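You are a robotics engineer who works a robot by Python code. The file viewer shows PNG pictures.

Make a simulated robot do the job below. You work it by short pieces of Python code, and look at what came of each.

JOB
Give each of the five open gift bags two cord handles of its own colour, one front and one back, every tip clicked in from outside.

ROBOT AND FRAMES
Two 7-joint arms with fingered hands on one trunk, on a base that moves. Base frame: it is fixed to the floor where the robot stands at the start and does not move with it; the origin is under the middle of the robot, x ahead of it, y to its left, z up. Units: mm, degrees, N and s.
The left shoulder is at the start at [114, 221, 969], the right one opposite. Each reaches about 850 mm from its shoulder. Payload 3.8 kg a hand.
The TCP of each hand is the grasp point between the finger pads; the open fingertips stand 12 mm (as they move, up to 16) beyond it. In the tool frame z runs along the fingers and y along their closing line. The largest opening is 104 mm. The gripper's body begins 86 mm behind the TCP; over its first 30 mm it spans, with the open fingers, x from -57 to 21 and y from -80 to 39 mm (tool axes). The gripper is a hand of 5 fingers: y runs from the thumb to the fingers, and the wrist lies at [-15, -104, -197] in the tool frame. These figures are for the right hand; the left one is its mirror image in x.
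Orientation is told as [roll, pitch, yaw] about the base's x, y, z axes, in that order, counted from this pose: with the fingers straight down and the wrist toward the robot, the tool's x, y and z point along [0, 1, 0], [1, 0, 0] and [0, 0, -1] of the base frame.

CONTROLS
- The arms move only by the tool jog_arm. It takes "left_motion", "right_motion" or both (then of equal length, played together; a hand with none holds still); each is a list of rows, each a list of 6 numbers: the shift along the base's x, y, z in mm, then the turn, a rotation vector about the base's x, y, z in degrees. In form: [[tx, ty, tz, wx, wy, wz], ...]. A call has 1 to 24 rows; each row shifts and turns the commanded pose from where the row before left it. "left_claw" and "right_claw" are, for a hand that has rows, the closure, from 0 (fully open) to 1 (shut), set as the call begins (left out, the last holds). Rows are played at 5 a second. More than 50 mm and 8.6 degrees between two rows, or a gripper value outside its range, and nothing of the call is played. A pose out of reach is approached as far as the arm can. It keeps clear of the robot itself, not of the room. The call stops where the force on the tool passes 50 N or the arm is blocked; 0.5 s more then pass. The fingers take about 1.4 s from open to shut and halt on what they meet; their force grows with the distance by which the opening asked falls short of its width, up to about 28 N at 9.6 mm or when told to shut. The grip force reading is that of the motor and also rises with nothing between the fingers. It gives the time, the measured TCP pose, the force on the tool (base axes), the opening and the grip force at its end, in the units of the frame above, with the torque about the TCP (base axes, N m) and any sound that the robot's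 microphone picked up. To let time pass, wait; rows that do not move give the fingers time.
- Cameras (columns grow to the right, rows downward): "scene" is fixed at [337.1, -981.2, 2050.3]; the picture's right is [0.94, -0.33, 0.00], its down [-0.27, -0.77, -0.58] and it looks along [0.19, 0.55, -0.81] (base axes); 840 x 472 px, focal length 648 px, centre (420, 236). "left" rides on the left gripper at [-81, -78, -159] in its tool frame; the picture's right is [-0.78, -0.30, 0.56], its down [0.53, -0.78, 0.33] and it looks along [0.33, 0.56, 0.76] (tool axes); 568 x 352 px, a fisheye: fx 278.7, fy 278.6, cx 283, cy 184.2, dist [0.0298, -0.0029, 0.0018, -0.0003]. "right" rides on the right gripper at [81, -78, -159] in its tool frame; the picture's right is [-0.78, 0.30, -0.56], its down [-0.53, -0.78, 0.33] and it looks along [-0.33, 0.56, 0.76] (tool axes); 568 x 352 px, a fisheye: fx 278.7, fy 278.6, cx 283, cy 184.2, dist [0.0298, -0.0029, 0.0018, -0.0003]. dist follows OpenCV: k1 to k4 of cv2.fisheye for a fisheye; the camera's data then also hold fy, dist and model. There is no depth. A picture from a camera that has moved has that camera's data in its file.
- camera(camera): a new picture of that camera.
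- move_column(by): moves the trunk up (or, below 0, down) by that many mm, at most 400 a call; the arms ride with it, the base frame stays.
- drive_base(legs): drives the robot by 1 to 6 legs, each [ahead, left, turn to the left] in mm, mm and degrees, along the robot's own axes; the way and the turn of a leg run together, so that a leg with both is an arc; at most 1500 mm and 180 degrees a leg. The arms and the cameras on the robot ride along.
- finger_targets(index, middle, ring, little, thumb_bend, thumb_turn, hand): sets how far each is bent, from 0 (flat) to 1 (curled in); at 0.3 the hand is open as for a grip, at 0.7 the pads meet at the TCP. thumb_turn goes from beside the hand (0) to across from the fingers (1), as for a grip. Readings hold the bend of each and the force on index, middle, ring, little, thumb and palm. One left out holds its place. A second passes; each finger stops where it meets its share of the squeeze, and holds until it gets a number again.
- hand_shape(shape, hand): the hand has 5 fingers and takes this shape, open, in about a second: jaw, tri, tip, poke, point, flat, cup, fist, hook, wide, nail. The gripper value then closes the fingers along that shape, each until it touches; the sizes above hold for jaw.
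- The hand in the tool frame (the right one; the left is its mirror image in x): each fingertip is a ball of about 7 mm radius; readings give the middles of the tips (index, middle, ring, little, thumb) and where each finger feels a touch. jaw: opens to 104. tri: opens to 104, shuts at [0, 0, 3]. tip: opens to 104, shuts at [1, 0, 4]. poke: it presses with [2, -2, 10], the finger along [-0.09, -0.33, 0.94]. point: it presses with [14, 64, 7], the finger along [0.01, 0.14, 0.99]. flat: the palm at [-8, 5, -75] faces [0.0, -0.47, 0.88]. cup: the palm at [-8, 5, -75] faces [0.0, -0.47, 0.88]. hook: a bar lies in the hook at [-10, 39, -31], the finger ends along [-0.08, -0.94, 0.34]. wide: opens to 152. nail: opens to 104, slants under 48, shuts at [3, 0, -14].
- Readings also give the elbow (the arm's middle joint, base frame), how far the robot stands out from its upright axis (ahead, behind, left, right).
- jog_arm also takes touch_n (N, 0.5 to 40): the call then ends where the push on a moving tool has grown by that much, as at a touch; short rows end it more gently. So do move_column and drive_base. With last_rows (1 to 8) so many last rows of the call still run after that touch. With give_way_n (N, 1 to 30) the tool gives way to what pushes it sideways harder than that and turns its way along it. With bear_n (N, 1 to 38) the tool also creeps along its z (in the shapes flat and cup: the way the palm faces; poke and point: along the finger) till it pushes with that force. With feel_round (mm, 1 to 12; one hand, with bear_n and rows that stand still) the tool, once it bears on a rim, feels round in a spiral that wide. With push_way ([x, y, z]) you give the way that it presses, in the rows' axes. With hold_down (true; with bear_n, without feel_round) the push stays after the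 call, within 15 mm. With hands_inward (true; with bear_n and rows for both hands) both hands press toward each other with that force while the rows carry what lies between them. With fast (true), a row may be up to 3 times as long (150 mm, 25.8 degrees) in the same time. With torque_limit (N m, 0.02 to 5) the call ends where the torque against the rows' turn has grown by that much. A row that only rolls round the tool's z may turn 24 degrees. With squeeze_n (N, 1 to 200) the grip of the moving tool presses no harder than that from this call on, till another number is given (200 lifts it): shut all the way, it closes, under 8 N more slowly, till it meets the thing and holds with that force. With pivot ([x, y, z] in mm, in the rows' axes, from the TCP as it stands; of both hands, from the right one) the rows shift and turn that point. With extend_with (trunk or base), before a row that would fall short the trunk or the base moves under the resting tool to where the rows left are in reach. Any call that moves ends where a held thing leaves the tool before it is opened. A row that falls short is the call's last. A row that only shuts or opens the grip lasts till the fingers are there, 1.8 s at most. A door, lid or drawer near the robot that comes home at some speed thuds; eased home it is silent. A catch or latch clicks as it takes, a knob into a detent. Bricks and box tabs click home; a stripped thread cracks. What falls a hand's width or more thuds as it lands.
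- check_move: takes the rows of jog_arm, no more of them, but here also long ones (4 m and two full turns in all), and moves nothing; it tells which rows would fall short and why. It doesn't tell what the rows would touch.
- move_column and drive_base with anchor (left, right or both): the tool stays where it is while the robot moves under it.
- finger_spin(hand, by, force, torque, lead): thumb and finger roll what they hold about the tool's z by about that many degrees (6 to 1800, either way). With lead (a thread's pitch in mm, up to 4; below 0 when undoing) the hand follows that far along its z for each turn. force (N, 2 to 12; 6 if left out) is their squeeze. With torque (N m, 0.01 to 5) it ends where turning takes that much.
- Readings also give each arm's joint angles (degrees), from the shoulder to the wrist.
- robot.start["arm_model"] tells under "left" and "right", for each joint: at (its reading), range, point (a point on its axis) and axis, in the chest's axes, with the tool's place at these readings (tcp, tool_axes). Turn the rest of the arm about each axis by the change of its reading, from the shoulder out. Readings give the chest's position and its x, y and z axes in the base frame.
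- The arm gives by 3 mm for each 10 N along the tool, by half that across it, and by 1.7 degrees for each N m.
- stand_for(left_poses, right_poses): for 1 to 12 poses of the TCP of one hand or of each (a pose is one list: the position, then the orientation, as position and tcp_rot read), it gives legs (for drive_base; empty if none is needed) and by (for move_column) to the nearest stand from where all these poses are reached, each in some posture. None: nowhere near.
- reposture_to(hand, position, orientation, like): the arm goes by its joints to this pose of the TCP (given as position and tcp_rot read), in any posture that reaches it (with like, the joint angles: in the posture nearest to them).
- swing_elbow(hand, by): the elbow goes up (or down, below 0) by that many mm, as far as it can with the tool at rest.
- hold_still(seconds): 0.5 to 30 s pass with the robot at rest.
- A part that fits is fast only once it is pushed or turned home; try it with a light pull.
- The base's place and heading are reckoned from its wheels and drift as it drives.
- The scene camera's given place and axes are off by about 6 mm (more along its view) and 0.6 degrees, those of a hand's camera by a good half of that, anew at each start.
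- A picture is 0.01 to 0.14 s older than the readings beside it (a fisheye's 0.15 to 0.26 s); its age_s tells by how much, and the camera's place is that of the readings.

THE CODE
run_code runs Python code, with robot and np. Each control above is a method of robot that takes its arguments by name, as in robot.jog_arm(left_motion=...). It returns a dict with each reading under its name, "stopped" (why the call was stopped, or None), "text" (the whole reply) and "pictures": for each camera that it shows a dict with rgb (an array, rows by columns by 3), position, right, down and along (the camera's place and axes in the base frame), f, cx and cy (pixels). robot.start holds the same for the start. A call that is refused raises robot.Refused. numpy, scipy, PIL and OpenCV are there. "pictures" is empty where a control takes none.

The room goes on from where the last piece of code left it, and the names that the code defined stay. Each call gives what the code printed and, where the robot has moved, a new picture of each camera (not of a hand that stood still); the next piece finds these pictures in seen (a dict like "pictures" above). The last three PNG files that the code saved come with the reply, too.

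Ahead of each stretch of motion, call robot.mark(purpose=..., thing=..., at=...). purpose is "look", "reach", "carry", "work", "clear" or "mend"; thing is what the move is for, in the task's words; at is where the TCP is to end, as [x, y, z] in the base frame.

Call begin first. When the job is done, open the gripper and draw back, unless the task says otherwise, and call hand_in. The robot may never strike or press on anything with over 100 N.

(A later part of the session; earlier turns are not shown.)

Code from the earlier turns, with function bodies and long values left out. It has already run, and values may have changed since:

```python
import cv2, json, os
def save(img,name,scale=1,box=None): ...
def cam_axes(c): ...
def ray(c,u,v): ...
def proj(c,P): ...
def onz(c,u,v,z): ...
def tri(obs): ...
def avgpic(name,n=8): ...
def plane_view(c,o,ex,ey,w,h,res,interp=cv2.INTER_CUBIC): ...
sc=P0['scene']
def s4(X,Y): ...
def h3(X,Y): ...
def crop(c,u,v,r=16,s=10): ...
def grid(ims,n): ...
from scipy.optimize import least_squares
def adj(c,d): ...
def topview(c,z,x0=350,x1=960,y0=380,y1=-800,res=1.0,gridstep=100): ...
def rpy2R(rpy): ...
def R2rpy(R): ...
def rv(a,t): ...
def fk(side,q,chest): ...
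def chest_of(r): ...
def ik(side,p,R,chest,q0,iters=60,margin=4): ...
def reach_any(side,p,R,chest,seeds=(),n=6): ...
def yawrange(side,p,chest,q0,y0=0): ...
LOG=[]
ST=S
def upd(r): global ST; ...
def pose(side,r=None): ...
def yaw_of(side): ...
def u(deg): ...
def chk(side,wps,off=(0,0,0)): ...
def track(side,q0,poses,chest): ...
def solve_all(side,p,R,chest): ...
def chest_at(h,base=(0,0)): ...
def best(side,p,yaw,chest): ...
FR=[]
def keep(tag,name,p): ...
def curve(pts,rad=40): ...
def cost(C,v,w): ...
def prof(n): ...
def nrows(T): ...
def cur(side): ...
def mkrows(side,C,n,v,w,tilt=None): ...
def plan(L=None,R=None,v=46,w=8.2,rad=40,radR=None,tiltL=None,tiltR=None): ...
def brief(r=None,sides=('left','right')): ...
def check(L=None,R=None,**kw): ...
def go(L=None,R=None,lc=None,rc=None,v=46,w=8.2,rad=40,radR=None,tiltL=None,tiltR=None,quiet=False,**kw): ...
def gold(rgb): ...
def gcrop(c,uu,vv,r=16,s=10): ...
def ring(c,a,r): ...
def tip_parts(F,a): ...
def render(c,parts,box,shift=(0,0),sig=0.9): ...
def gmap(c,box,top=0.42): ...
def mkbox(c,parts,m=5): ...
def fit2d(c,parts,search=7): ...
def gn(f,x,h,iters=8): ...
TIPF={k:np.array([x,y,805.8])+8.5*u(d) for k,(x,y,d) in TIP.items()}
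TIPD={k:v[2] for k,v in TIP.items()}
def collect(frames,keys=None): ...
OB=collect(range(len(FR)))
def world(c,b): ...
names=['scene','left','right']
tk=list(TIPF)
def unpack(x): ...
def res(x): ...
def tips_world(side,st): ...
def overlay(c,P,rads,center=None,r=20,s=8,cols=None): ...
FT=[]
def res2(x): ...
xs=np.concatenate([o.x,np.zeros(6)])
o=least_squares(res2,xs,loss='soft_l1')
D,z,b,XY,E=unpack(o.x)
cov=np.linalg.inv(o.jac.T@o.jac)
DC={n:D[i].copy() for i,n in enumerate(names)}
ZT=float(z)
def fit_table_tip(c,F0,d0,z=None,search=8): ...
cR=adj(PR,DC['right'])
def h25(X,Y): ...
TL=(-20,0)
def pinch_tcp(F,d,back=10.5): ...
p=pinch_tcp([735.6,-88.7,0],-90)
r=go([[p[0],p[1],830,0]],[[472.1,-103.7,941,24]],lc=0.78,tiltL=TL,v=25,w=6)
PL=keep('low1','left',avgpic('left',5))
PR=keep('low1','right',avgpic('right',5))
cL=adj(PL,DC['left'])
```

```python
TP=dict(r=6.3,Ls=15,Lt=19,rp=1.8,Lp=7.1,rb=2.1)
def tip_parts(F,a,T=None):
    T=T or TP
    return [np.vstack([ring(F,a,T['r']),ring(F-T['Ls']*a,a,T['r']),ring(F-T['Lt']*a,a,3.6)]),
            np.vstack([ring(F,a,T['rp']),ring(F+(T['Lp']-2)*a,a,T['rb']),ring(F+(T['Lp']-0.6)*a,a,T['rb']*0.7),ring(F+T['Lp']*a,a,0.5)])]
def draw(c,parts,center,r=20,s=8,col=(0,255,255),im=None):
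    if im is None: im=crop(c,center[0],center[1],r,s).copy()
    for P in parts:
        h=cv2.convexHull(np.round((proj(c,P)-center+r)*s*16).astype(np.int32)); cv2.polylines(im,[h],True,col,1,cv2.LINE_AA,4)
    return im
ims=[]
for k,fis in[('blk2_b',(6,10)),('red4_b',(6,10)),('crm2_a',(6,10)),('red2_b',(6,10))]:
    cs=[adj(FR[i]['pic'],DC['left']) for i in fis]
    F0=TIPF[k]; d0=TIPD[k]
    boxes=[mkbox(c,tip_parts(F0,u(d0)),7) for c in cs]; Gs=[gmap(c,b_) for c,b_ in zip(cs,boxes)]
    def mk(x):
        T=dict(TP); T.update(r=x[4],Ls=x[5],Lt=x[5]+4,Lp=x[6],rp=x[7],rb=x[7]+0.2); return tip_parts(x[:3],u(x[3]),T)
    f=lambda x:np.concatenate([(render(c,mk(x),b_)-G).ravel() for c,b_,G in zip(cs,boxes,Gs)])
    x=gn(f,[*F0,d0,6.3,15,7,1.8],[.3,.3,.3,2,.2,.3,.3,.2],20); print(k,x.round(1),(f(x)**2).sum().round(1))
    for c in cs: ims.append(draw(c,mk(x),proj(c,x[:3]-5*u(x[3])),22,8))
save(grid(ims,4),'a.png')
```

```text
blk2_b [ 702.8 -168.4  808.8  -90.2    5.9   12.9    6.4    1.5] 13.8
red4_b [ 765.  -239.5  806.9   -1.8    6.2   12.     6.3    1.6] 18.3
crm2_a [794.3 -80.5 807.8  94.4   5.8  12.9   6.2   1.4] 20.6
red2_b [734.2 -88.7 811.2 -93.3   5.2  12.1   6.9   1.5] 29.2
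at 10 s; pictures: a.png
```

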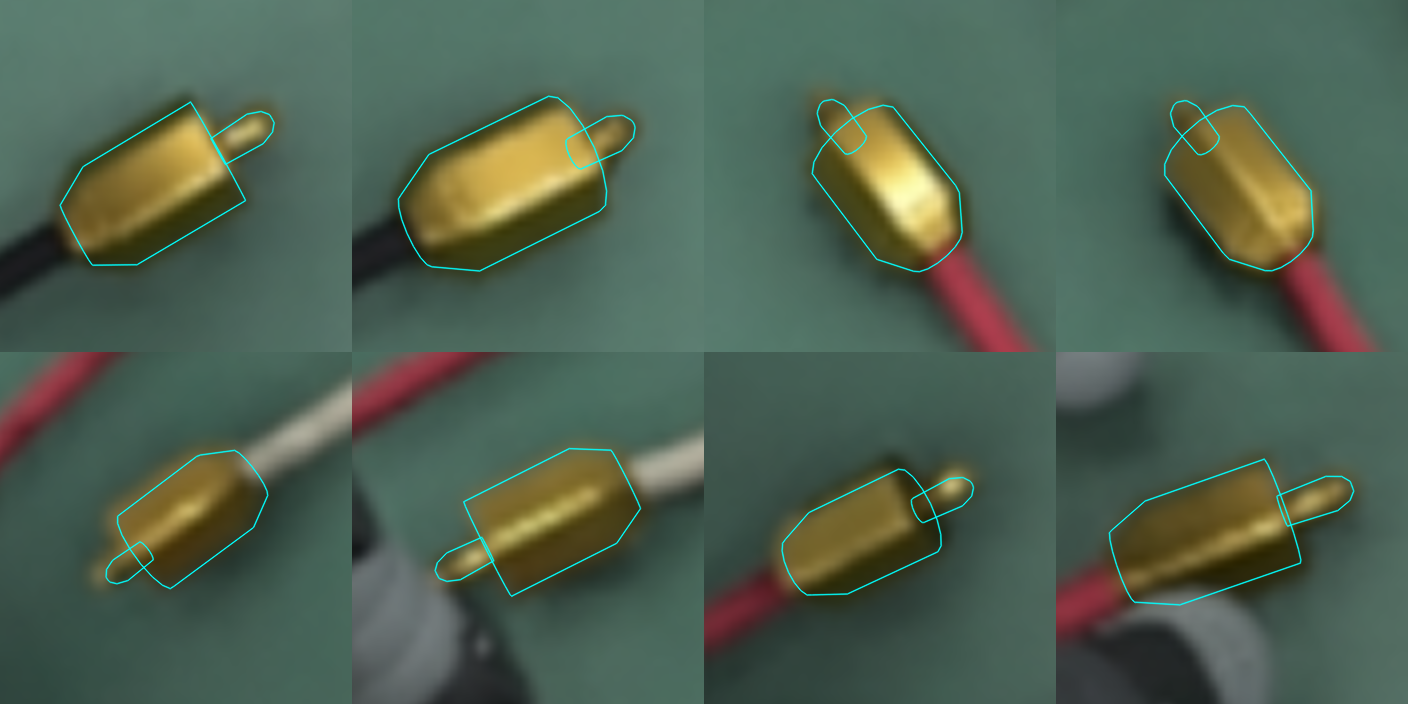

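```python
TP.update(r=6.0,Ls=13,Lt=17.3,rp=1.55,rb=1.75,Lp=6.6)
def rows_to(side,target,n):
    d=np.array(target,float)-np.array(ST[side+'_position']); return [[*map(float,d/n),0.,0.,0.] for i in range(n)]
rows=rows_to('left',[735.9,-79.3,818],3)+[[0,0,-1.0,0,0,0]]*10
r=upd(robot.jog_arm(left_motion=rows,touch_n=2.5)); brief(r,('left',)); print(r['text'][:400]); print(r['left_fingertips'])
PL=keep('touch1','left',avgpic('left',5)); cL=adj(PL,DC['left']); print(fit_table_tip(cL,TIPF['red2_b'],-90))
save(crop(PL,290,235,45,7),'a.png')
```

```text
t 12.6 stopped: stopped in row 11 (left hand): the force on the tool changed by as much as was asked; the commanded pose now lies on the row's line, as far along as the tool got | sound: []
  left [736.9, -79.5, 812.7] [-19.9, -0.2, -0.1] F [-0.4, -0.5, 0.5] gap 21.7 grip 0.0 ff [0.0, 0.1, 0.0, 0.0, 0.9, 0.0] q [79, 35, -84, 88, 48, -48, 71] elb [414, 243, 1037]
clock: 12.6
left_position: [736.9, -79.5, 812.7]
left_tcp_rot: [-19.9, -0.2, -0.1]
left_wrist_force: [-0.4, -0.5, 0.5]
left_ft_torque: [0.02, 0.04, -0.01]
left_finger_gap: 21.7
left_grasp_force: 0.0
left_shape: tip
left_bend: [0.61, 0.93, 0.95, 0.96, 0.61, 1.0]
left_finger forces: [0.0, 0.1, 0.0, 0.0, 0.9, 0.0]
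left_fingertips: [[0.5, 18.1, 4.4], [8.9, -3.3, -46.6], [25.0, -7.2, -55.6], [35.6, -8.
[[0.5, 18.1, 4.4], [8.9, -3.3, -46.6], [25.0, -7.2, -55.6], [35.6, -8.7, -61.5], [0.0, -19.3, 2.8]]
(array([735.74036345, -88.60869463, 808.87862898]), np.float64(-89.02918733814329), np.float64(0.9812412794440857))
at 13 s; pictures: scene, left, a.png
```

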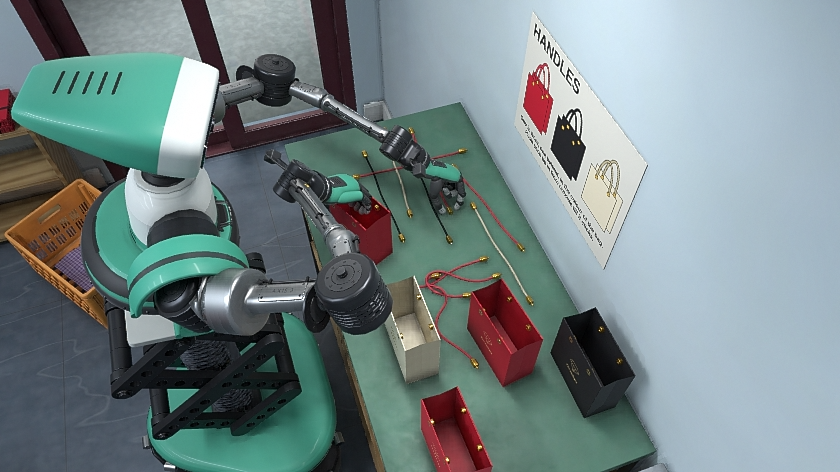

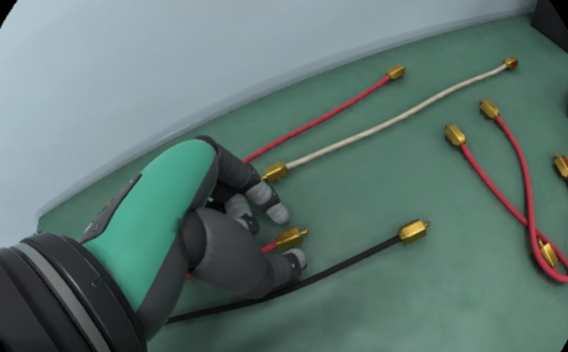

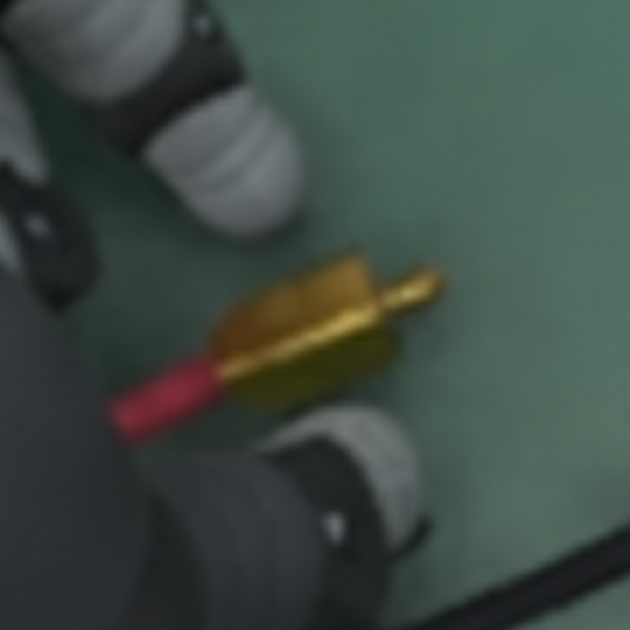

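```python
Z0=[0.]*6
r=upd(robot.jog_arm(left_motion=[[-0.4,0,0.4,0,0,0]]+[Z0]*4,right_motion=[Z0]*5,left_claw=1,right_claw=1,squeeze_n=20)); brief(r); print(r['left_fingertips'],r['right_fingertips'])
print([l for l in r['text'].split('\n') if 'touch' in l or 'sound' in l])
PL=keep('grip1','left',avgpic('left',5)); PR=keep('grip1','right',avgpic('right',5))
cL=adj(PL,DC['left']); print(fit_table_tip(cL,TIPF['red2_b'],-90))
save(np.hstack([crop(PL,290,235,45,8),crop(PR,270,230,90,4)]),'a.png')
```

```text
t 18.9 stopped: None | sound: []
  left [735.2, -80.9, 814.4] [-19.9, -0.2, -0.1] F [-1.2, -0.9, 1.4] gap 0.2 grip 20.2 ff [0.0, 0.0, 0.0, 0.1, 0.0, 0.0] q [79, 35, -84, 89, 48, -49, 71] elb [414, 244, 1038]
  right [473.2, -104.1, 940.0] [0.2, -0.1, 23.9] F [-0.7, 0.2, 0.4] gap 0.1 grip 19.9 ff [13.7, 1.9, 1.7, 0.1, 17.4, 0.0] q [-58, 147, 75, 138, 62, -70, 89] elb [416, -477, 1215]
[[-2.0, 1.6, 4.0], [8.6, -3.6, -50.2], [23.6, -7.2, -56.6], [36.0, -7.6, -63.0], [4.2, -4.9, 2.5]] [[5.8, 2.9, 3.7], [-9.4, 3.1, 1.7], [-28.9, 1.2, 0.0], [-41.8, 2.4, -12.5], [0.8, -8.3, 3.7]]
['right_touch: [[6.3, -1.5, 4.1], [-10.1, -2.9, 2.0], [-27.2, -5.2, -0.3], -, [0.1, -3.2, 3.4]]']
(array([741.10356525, -85.26846184, 808.87862898]), np.float64(-110.0), np.float64(-inf))
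at 20 s; pictures: scene, right, left, a.png
```

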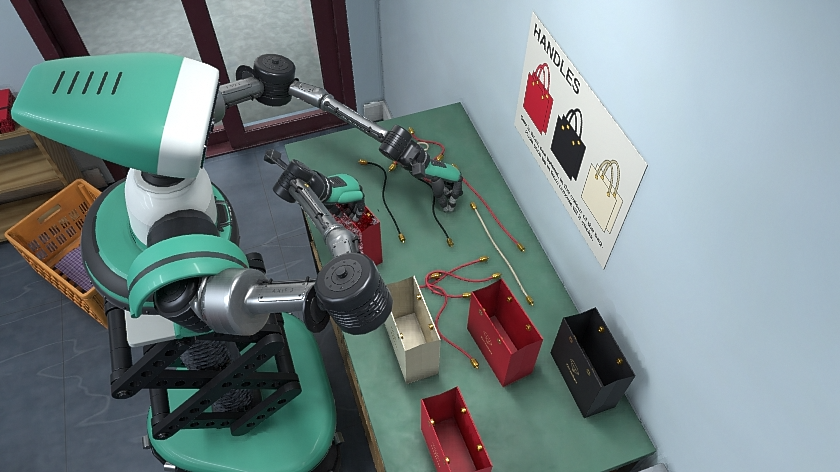

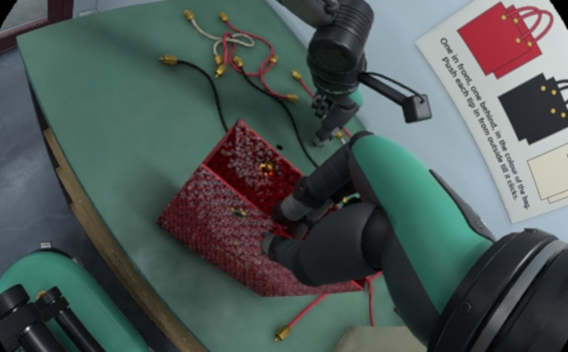

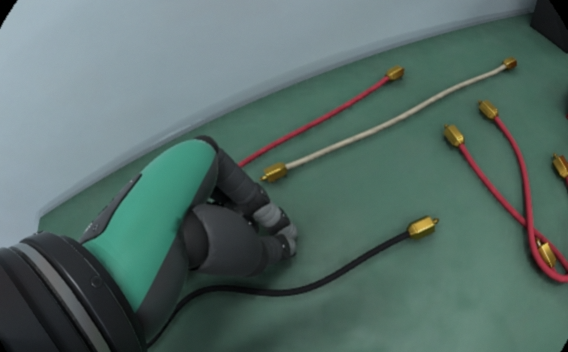

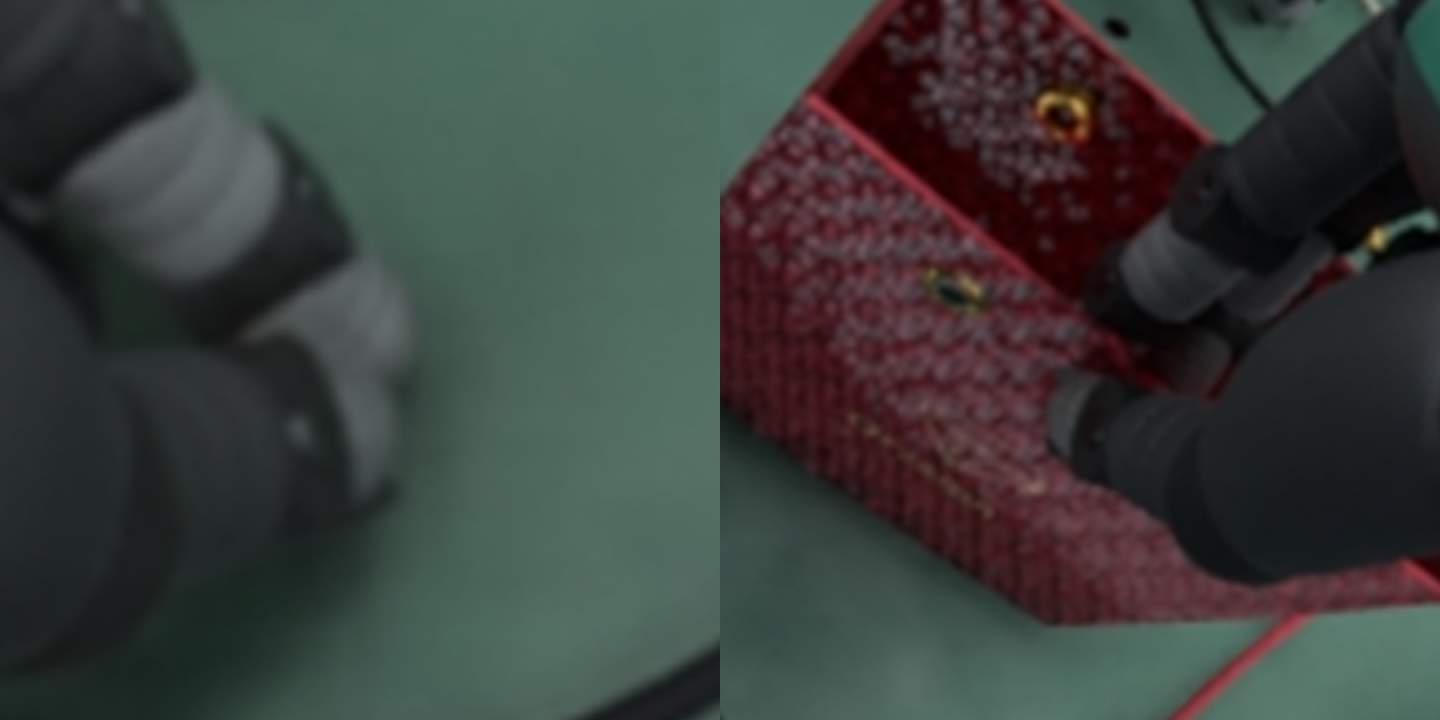

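```python
SC=avgpic('scene',6); PR=avgpic('right',4)
print(LOG[-1]['text'])
save(SC['rgb'],'a.png',5,(300,90,540,300))
save(PR['rgb'],'b.png',4,(100,0,400,352))
```

```text
clock: 18.9
left_position: [735.2, -80.9, 814.4]
left_tcp_rot: [-19.9, -0.2, -0.1]
left_wrist_force: [-1.2, -0.9, 1.4]
left_mean force: [0.27, 0.14, 1.35]
left_ft_torque: [0.06, 0.0, 0.0]
left_finger_gap: 0.2
left_grasp_force: 20.2
left_shape: tip
left_bend: [0.7, 0.95, 0.96, 0.97, 0.7, 1.0]
left_finger forces: [0.0, 0.0, 0.0, 0.1, 0.0, 0.0]
left_fingertips: [[-2.0, 1.6, 4.0], [8.6, -3.6, -50.2], [23.6, -7.2, -56.6], [36.0, -7.6, -63.0], [4.2, -4.9, 2.5]]
left_joint angles: [79.3, 35.4, -84.4, 88.7, 48.2, -48.6, 71.1]
left_elbow: [413.5, 244.3, 1038.1]
right_position: [473.2, -104.1, 940.0]
right_tcp_rot: [0.2, -0.1, 23.9]
right_wrist_force: [-0.7, 0.2, 0.4]
right_mean force: [-0.04, -0.18, 0.38]
right_ft_torque: [0.03, 0.01, -0.01]
right_finger_gap: 0.1
right_grasp_force: 19.9
right_shape: jaw
right_bend: [0.7, 0.71, 0.72, 0.72, 0.69, 1.0]
right_finger forces: [13.7, 1.9, 1.7, 0.1, 17.4, 0.0]
right_fingertips: [[5.8, 2.9, 3.7], [-9.4, 3.1, 1.7], [-28.9, 1.2, 0.0], [-41.8, 2.4, -12.5], [0.8, -8.3, 3.7]]
right_touch: [[6.3, -1.5, 4.1], [-10.1, -2.9, 2.0], [-27.2, -5.2, -0.3], -, [0.1, -3.2, 3.4]]
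right_joint angles: [-58.0, 146.6, 75.1, 138.4, 62.3, -70.2, 89.4]
right_elbow: [416.5, -476.9, 1215.2]
left joints allow a turn about the tool's z of: [30.0, -100.0]
right joints allow a turn about the tool's z of: [0.0, -100.0]
trunk travel left (down, up): [-205.0, 251.0]
robot x, y, heading: [113.8, -115.8, -0.1]
stands out: [661.0, 390.0, 436.0, 424.0]
chest position: [133.9, -120.0, 1131.7]
chest axes: [[0.9862, -0.0005, -0.1655], [0.0005, 1.0, 0.0], [0.1655, -0.0001, 0.9862]]
at 23 s; pictures: a.png, b.png
```

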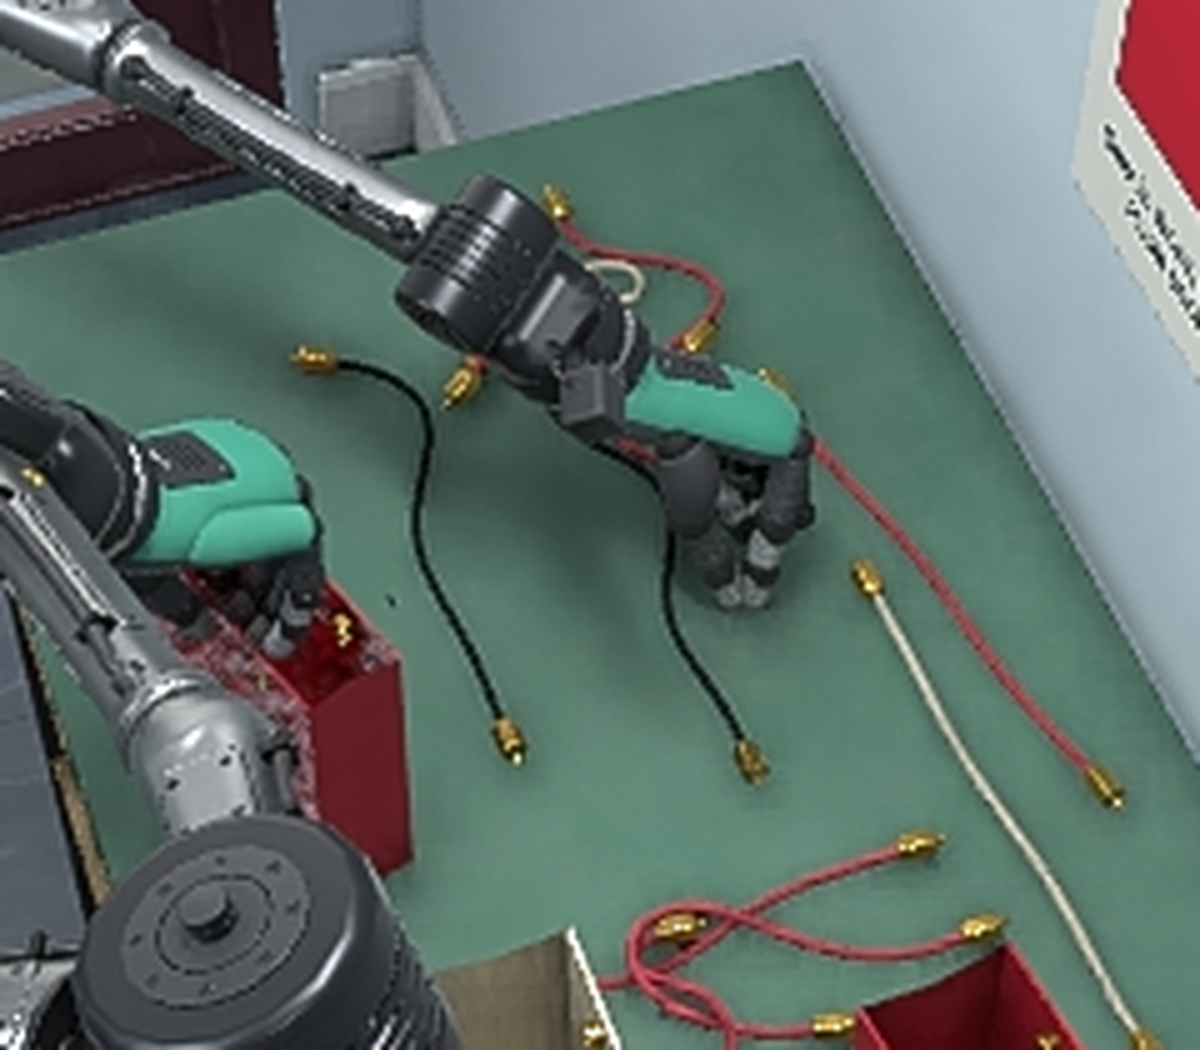

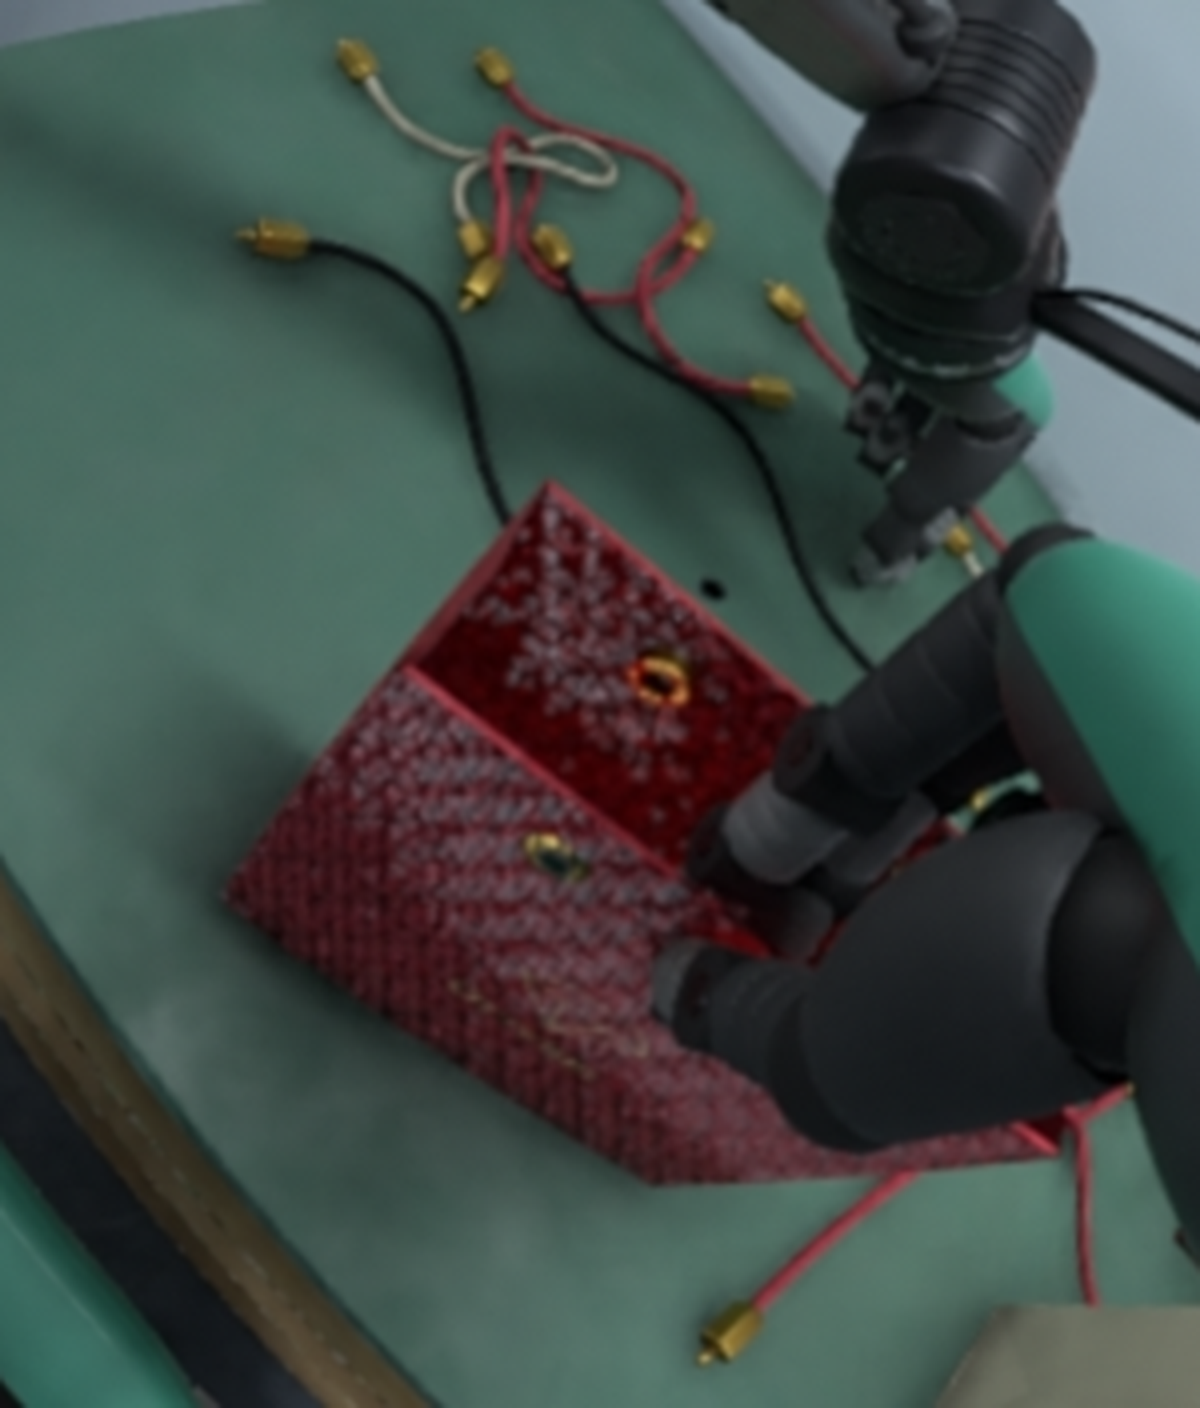

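```python
a=robot.camera(camera='right')['pictures']['right']; b_=robot.camera(camera='right')['pictures']['right']
d=np.abs(a['rgb'].astype(int)-b_['rgb']).mean(-1)
print(d[130:290,170:290].mean(),d[20:100,30:120].mean())
old=FR[11]['pic']
save(np.hstack([crop(old,240,190,70,5),crop(a,240,190,70,5)]),'a.png')
s1=robot.camera(camera='scene')['pictures']['scene']
save(np.hstack([crop(sc,365,222,40,9),crop(s1,365,222,40,9)]),'b.png')
print(tri([(adj(SC,DC['scene']),(300+391/5-.5,90+601/5-.5)),(adj(PR,DC['right']),(100+712/4-.5,588/4-.5))]))
```

```text
3.765364583333333 5.484537037037038
(array([570.95817238, -60.79946411, 872.75950031]), [[1.8, -5.3], [-3.4, 11.5]])
at 24 s; pictures: a.png, b.png
```

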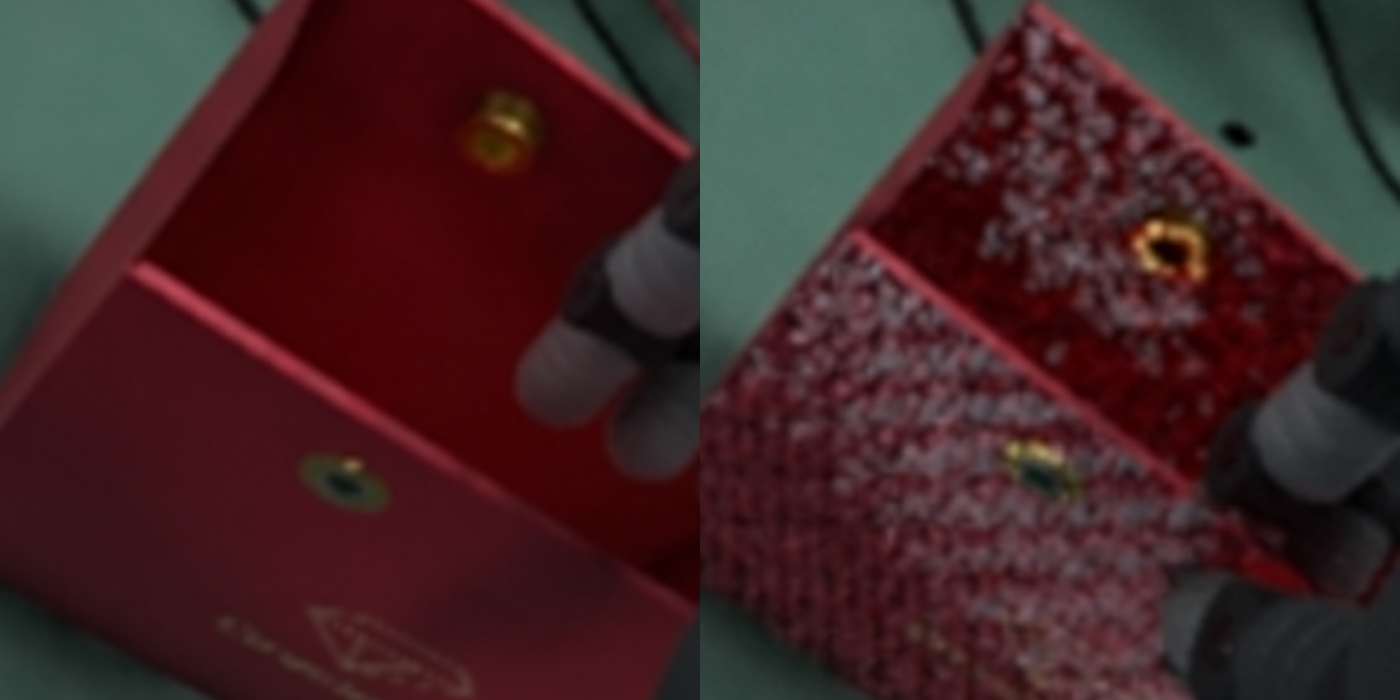

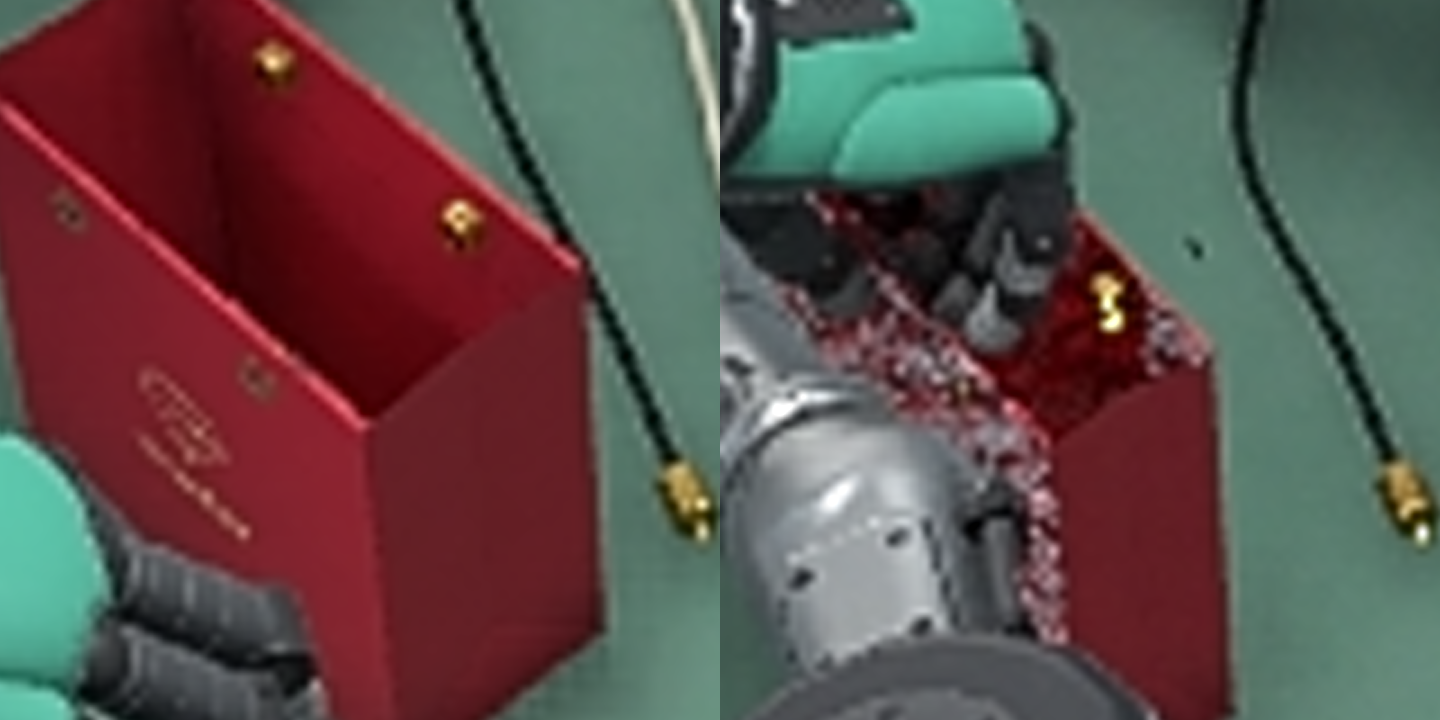

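```python
cR=adj(PR,DC['right']); cS=adj(SC,DC['scene']); cS0=adj(sc,DC['scene'])
r4=lambda X,Y:(100+X/4-.5,Y/4-.5)
ZR=ZT+146; ZB=ZT-5.9
print('now: fl top',onz(cR,*r4(410,668),ZR).round(0),'bl top',onz(cR,*r4(551,481),ZR).round(0),'fr top',onz(cR,*r4(1060,1150),ZR).round(0))
print('fl bot',onz(cR,*r4(221,899),ZB).round(0),'fr bot',onz(cR,*r4(655,1186),ZB).round(0))
print('scene fr top',onz(cS,362.2,230.6,ZR).round(0),'br top',onz(cS,379.7,221.1,ZR).round(0),'br bot',onz(cS,381.9,261.7,ZB).round(0))
print('tri fr top',tri([(cS,(362.2,230.6)),(cR,r4(1060,1150))]))
print('before: fr top',onz(cS0,325+370/9,182+428/9,ZR).round(0),'br top',onz(cS0,325+582/9,182+265/9,ZR).round(0),'br bot',onz(cS0,325+605/9,182+628/9,ZB).round(0))
co=adj(old,DC['right'])
print('before fl top',onz(co,170+133/5,120+268/5,ZR).round(0),'now',onz(cR,170+157/5,120+232/5,ZR).round(0))
save(SC['rgb'],'a.png',8,(330,170,420,290))
```

```text
now: fl top [448. -42. 955.] bl top [490. -27. 955.] fr top [ 494. -179.  955.]
fl bot [445. -41. 803.] fr bot [ 492. -182.  803.]
scene fr top [ 500. -180.  955.] br top [ 542. -168.  955.] br bot [ 539. -169.  803.]
tri fr top (array([ 497.77034653, -180.26075663,  953.44364318]), [[-0.8, 0.9], [1.4, -2.9]])
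before: fr top [ 508. -180.  955.] br top [ 569. -151.  955.] br bot [ 570. -150.  803.]
before fl top [442. -44. 955.] now [447. -42. 955.]
at 24 s; pictures: a.png
```

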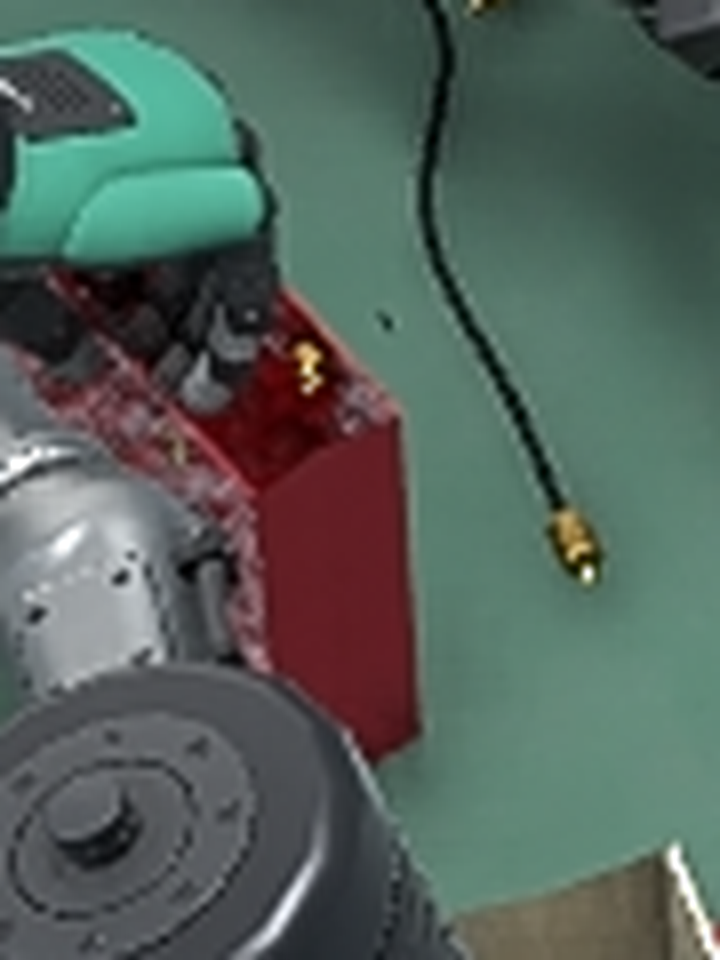

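```python
robot.mark(purpose='mend',thing='red gift bag and red cord',at=[735,-81,900])
r=upd(robot.jog_arm(left_motion=[[0,0,15,0,0,0],[0,0,30,0,0,0],[0,0,25,0,0,0],[0,0,15,0,0,0],Z0],right_motion=[Z0]*5,left_claw=0.7,right_claw=1,squeeze_n=4)); print(r['text'])
```

```text
clock: 26.2
left_position: [735.6, -79.1, 898.0]
left_tcp_rot: [-19.9, -0.2, -0.1]
left_wrist_force: [-0.2, -0.5, 0.4]
left_ft_torque: [-0.01, -0.01, 0.0]
left_finger_gap: 29.5
left_grasp_force: 0.0
left_shape: tip
left_bend: [0.57, 0.93, 0.95, 0.96, 0.59, 1.0]
left_finger forces: [0.0, 0.0, 0.0, 0.1, 0.1, 0.1]
left_fingertips: [[0.4, 23.0, 4.3], [9.1, -3.9, -47.0], [24.7, -7.2, -56.5], [36.3, -8.0, -61.7], [0.5, -23.7, 2.7]]
left_joint angles: [86.7, 37.2, -80.8, 93.2, 56.1, -56.8, 68.5]
left_elbow: [422.7, 254.6, 1074.7]
right_position: [472.9, -103.8, 939.7]
right_tcp_rot: [0.2, -0.1, 23.9]
right_wrist_force: [-0.6, -0.2, 0.2]
right_ft_torque: [-0.03, -0.02, 0.04]
right_finger_gap: 0.1
right_grasp_force: 3.7
right_shape: jaw
right_bend: [0.71, 0.7, 0.71, 0.72, 0.68, 1.0]
right_finger forces: [3.0, 0.0, 0.8, 0.1, 3.9, 0.0]
right_fingertips: [[5.8, 2.9, 3.7], [-11.0, 5.5, 3.0], [-28.9, 1.8, 0.6], [-41.8, 2.4, -12.5], [0.5, -11.3, 3.1]]
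right_touch: [[5.6, -1.2, 4.1], -, [-27.4, -3.7, 1.8], -, [-1.8, -5.7, 3.2]]
right_joint angles: [-57.9, 146.6, 75.2, 138.5, 62.4, -70.3, 89.5]
right_elbow: [416.5, -476.9, 1215.2]
left joints allow a turn about the tool's z of: [110.0, -110.0]
right joints allow a turn about the tool's z of: [0.0, -100.0]
trunk travel left (down, up): [-205.0, 251.0]
robot x, y, heading: [113.8, -115.8, -0.1]
stands out: [668.0, 390.0, 445.0, 423.0]
chest position: [134.4, -121.1, 1130.6]
chest axes: [[0.986, -0.0006, -0.1665], [0.0006, 1.0, 0.0], [0.1665, -0.0001, 0.986]]
at 26 s; pictures: scene, left
```

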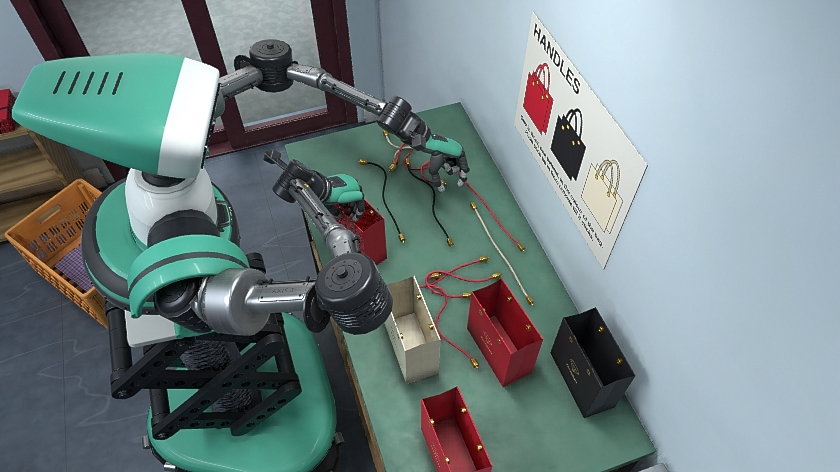

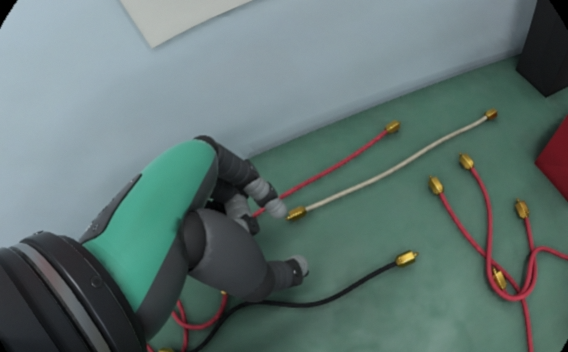

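```python
PR2=avgpic('right',4); SC2=avgpic('scene',4)
save(np.hstack([crop(PR2,240,190,90,4),crop(SC2,365,222,45,8)]),'a.png')
```

```text
at 26 s; pictures: a.png
```

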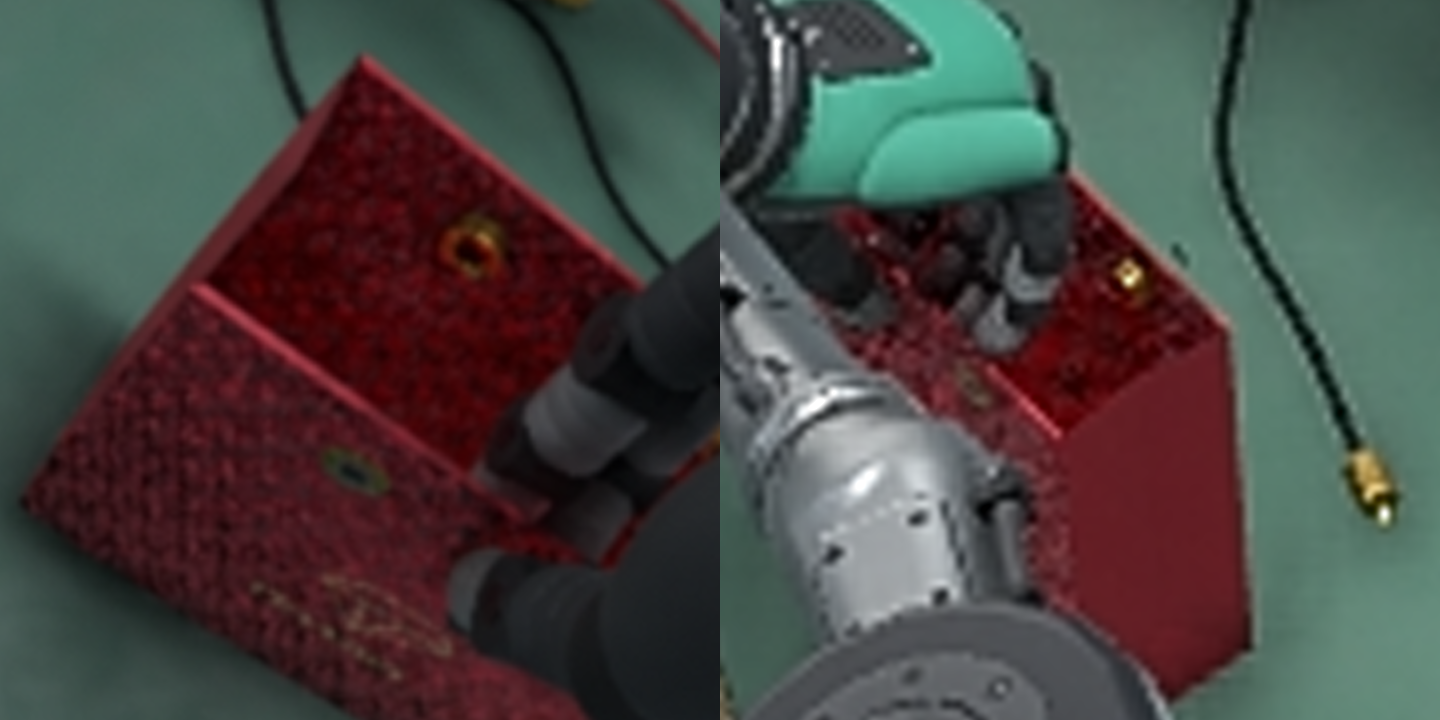

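```python
r=upd(robot.jog_arm(right_motion=[Z0]*2,right_claw=0.68)); brief(r,('right',)); print([l for l in r['text'].split('\n') if 'sound' in l or 'hear' in l])
PR2=avgpic('right',4); SC2=avgpic('scene',4)
save(np.hstack([crop(PR2,240,190,90,4),crop(SC2,365,222,45,8)]),'a.png')
```

```text
t 28.0 stopped: None | sound: []
  right [472.8, -103.8, 939.7] [0.3, -0.1, 23.9] F [0.0, 0.4, -0.6] gap 33.5 grip 0.1 ff [0.0, 0.0, 0.0, 0.0, 0.0, 0.0] q [-58, 147, 75, 138, 62, -70, 90] elb [416, -477, 1215]
[]
at 28 s; pictures: scene, right, a.png
```

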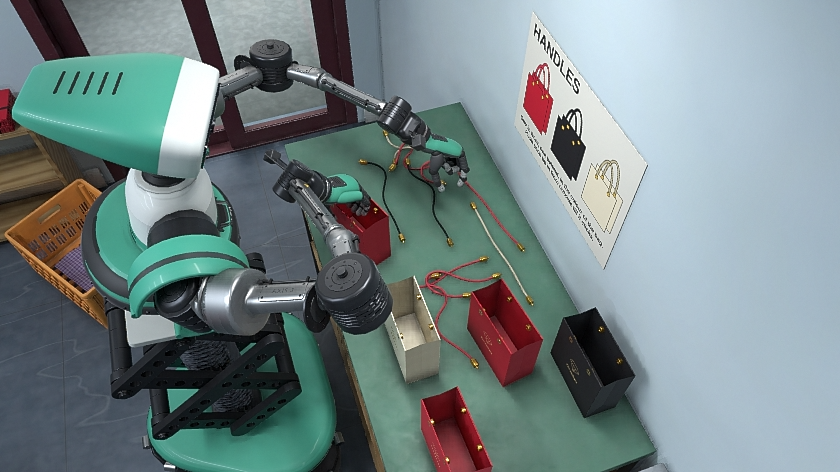

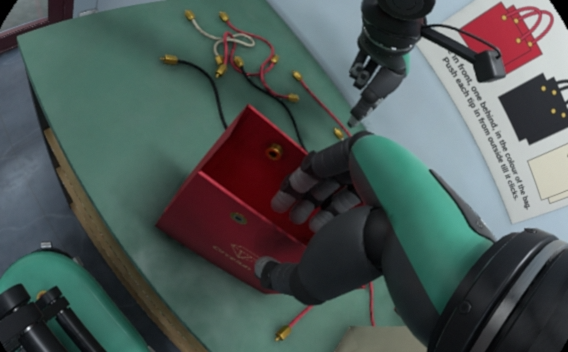

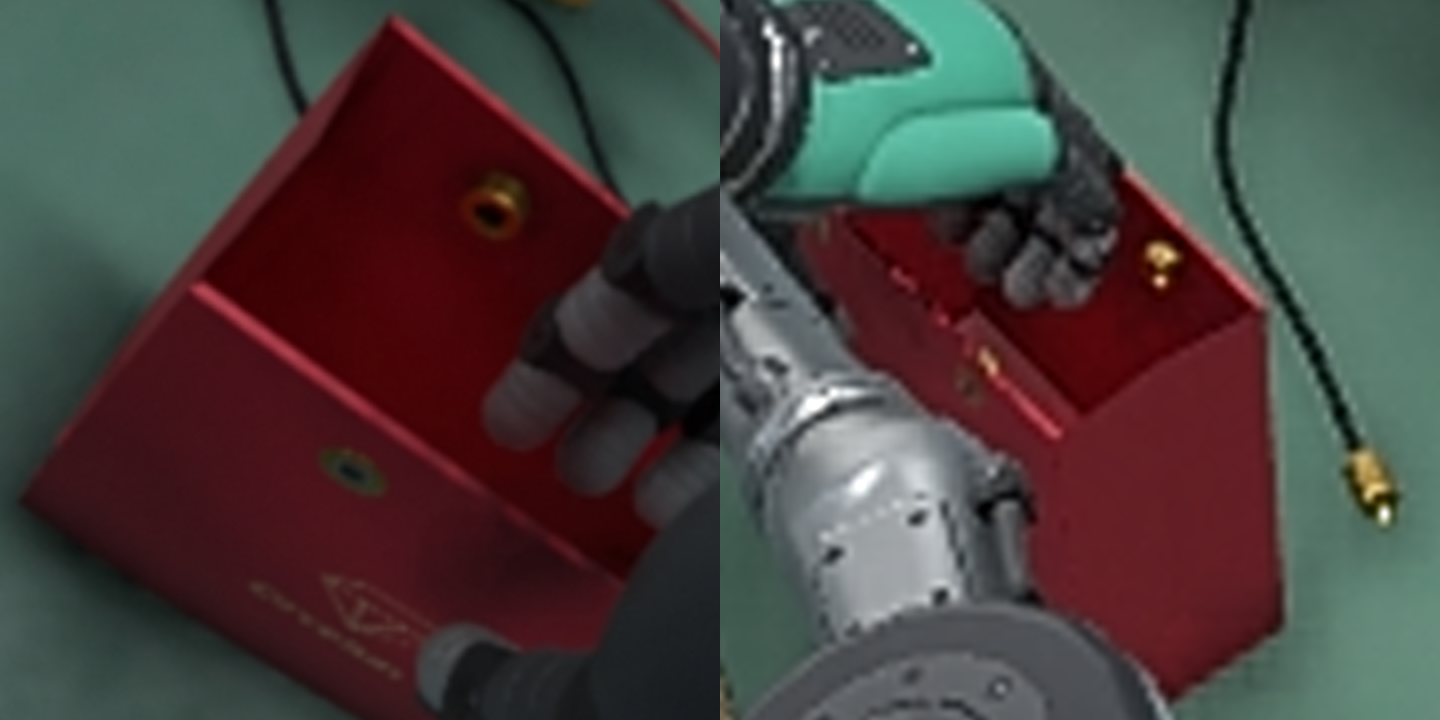

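```python
r=upd(robot.hand_shape(shape='nail',hand='left')); print(r['left_fingertips'],r['left_finger_gap'],r['left_bend'])
cR=adj(PR2,DC['right'])
SC2=avgpic('scene',6)
a=topview(cR,ZT-2,x0=500,x1=900,y0=290,y1=-110,res=0.55); b_=topview(adj(SC2,DC['scene']),ZT-2,x0=500,x1=900,y0=290,y1=-110,res=0.55)
save(np.hstack([a,b_]),'a.png')
```

```text
[[0.0, 55.1, 2.9], [9.1, -3.9, -47.0], [24.7, -7.2, -56.5], [36.3, -8.0, -61.7], [-0.3, -58.1, 2.4]] 93.7 [0.32, 0.93, 0.95, 0.96, 0.35, 0.98]
at 30 s; pictures: scene, left, a.png
```

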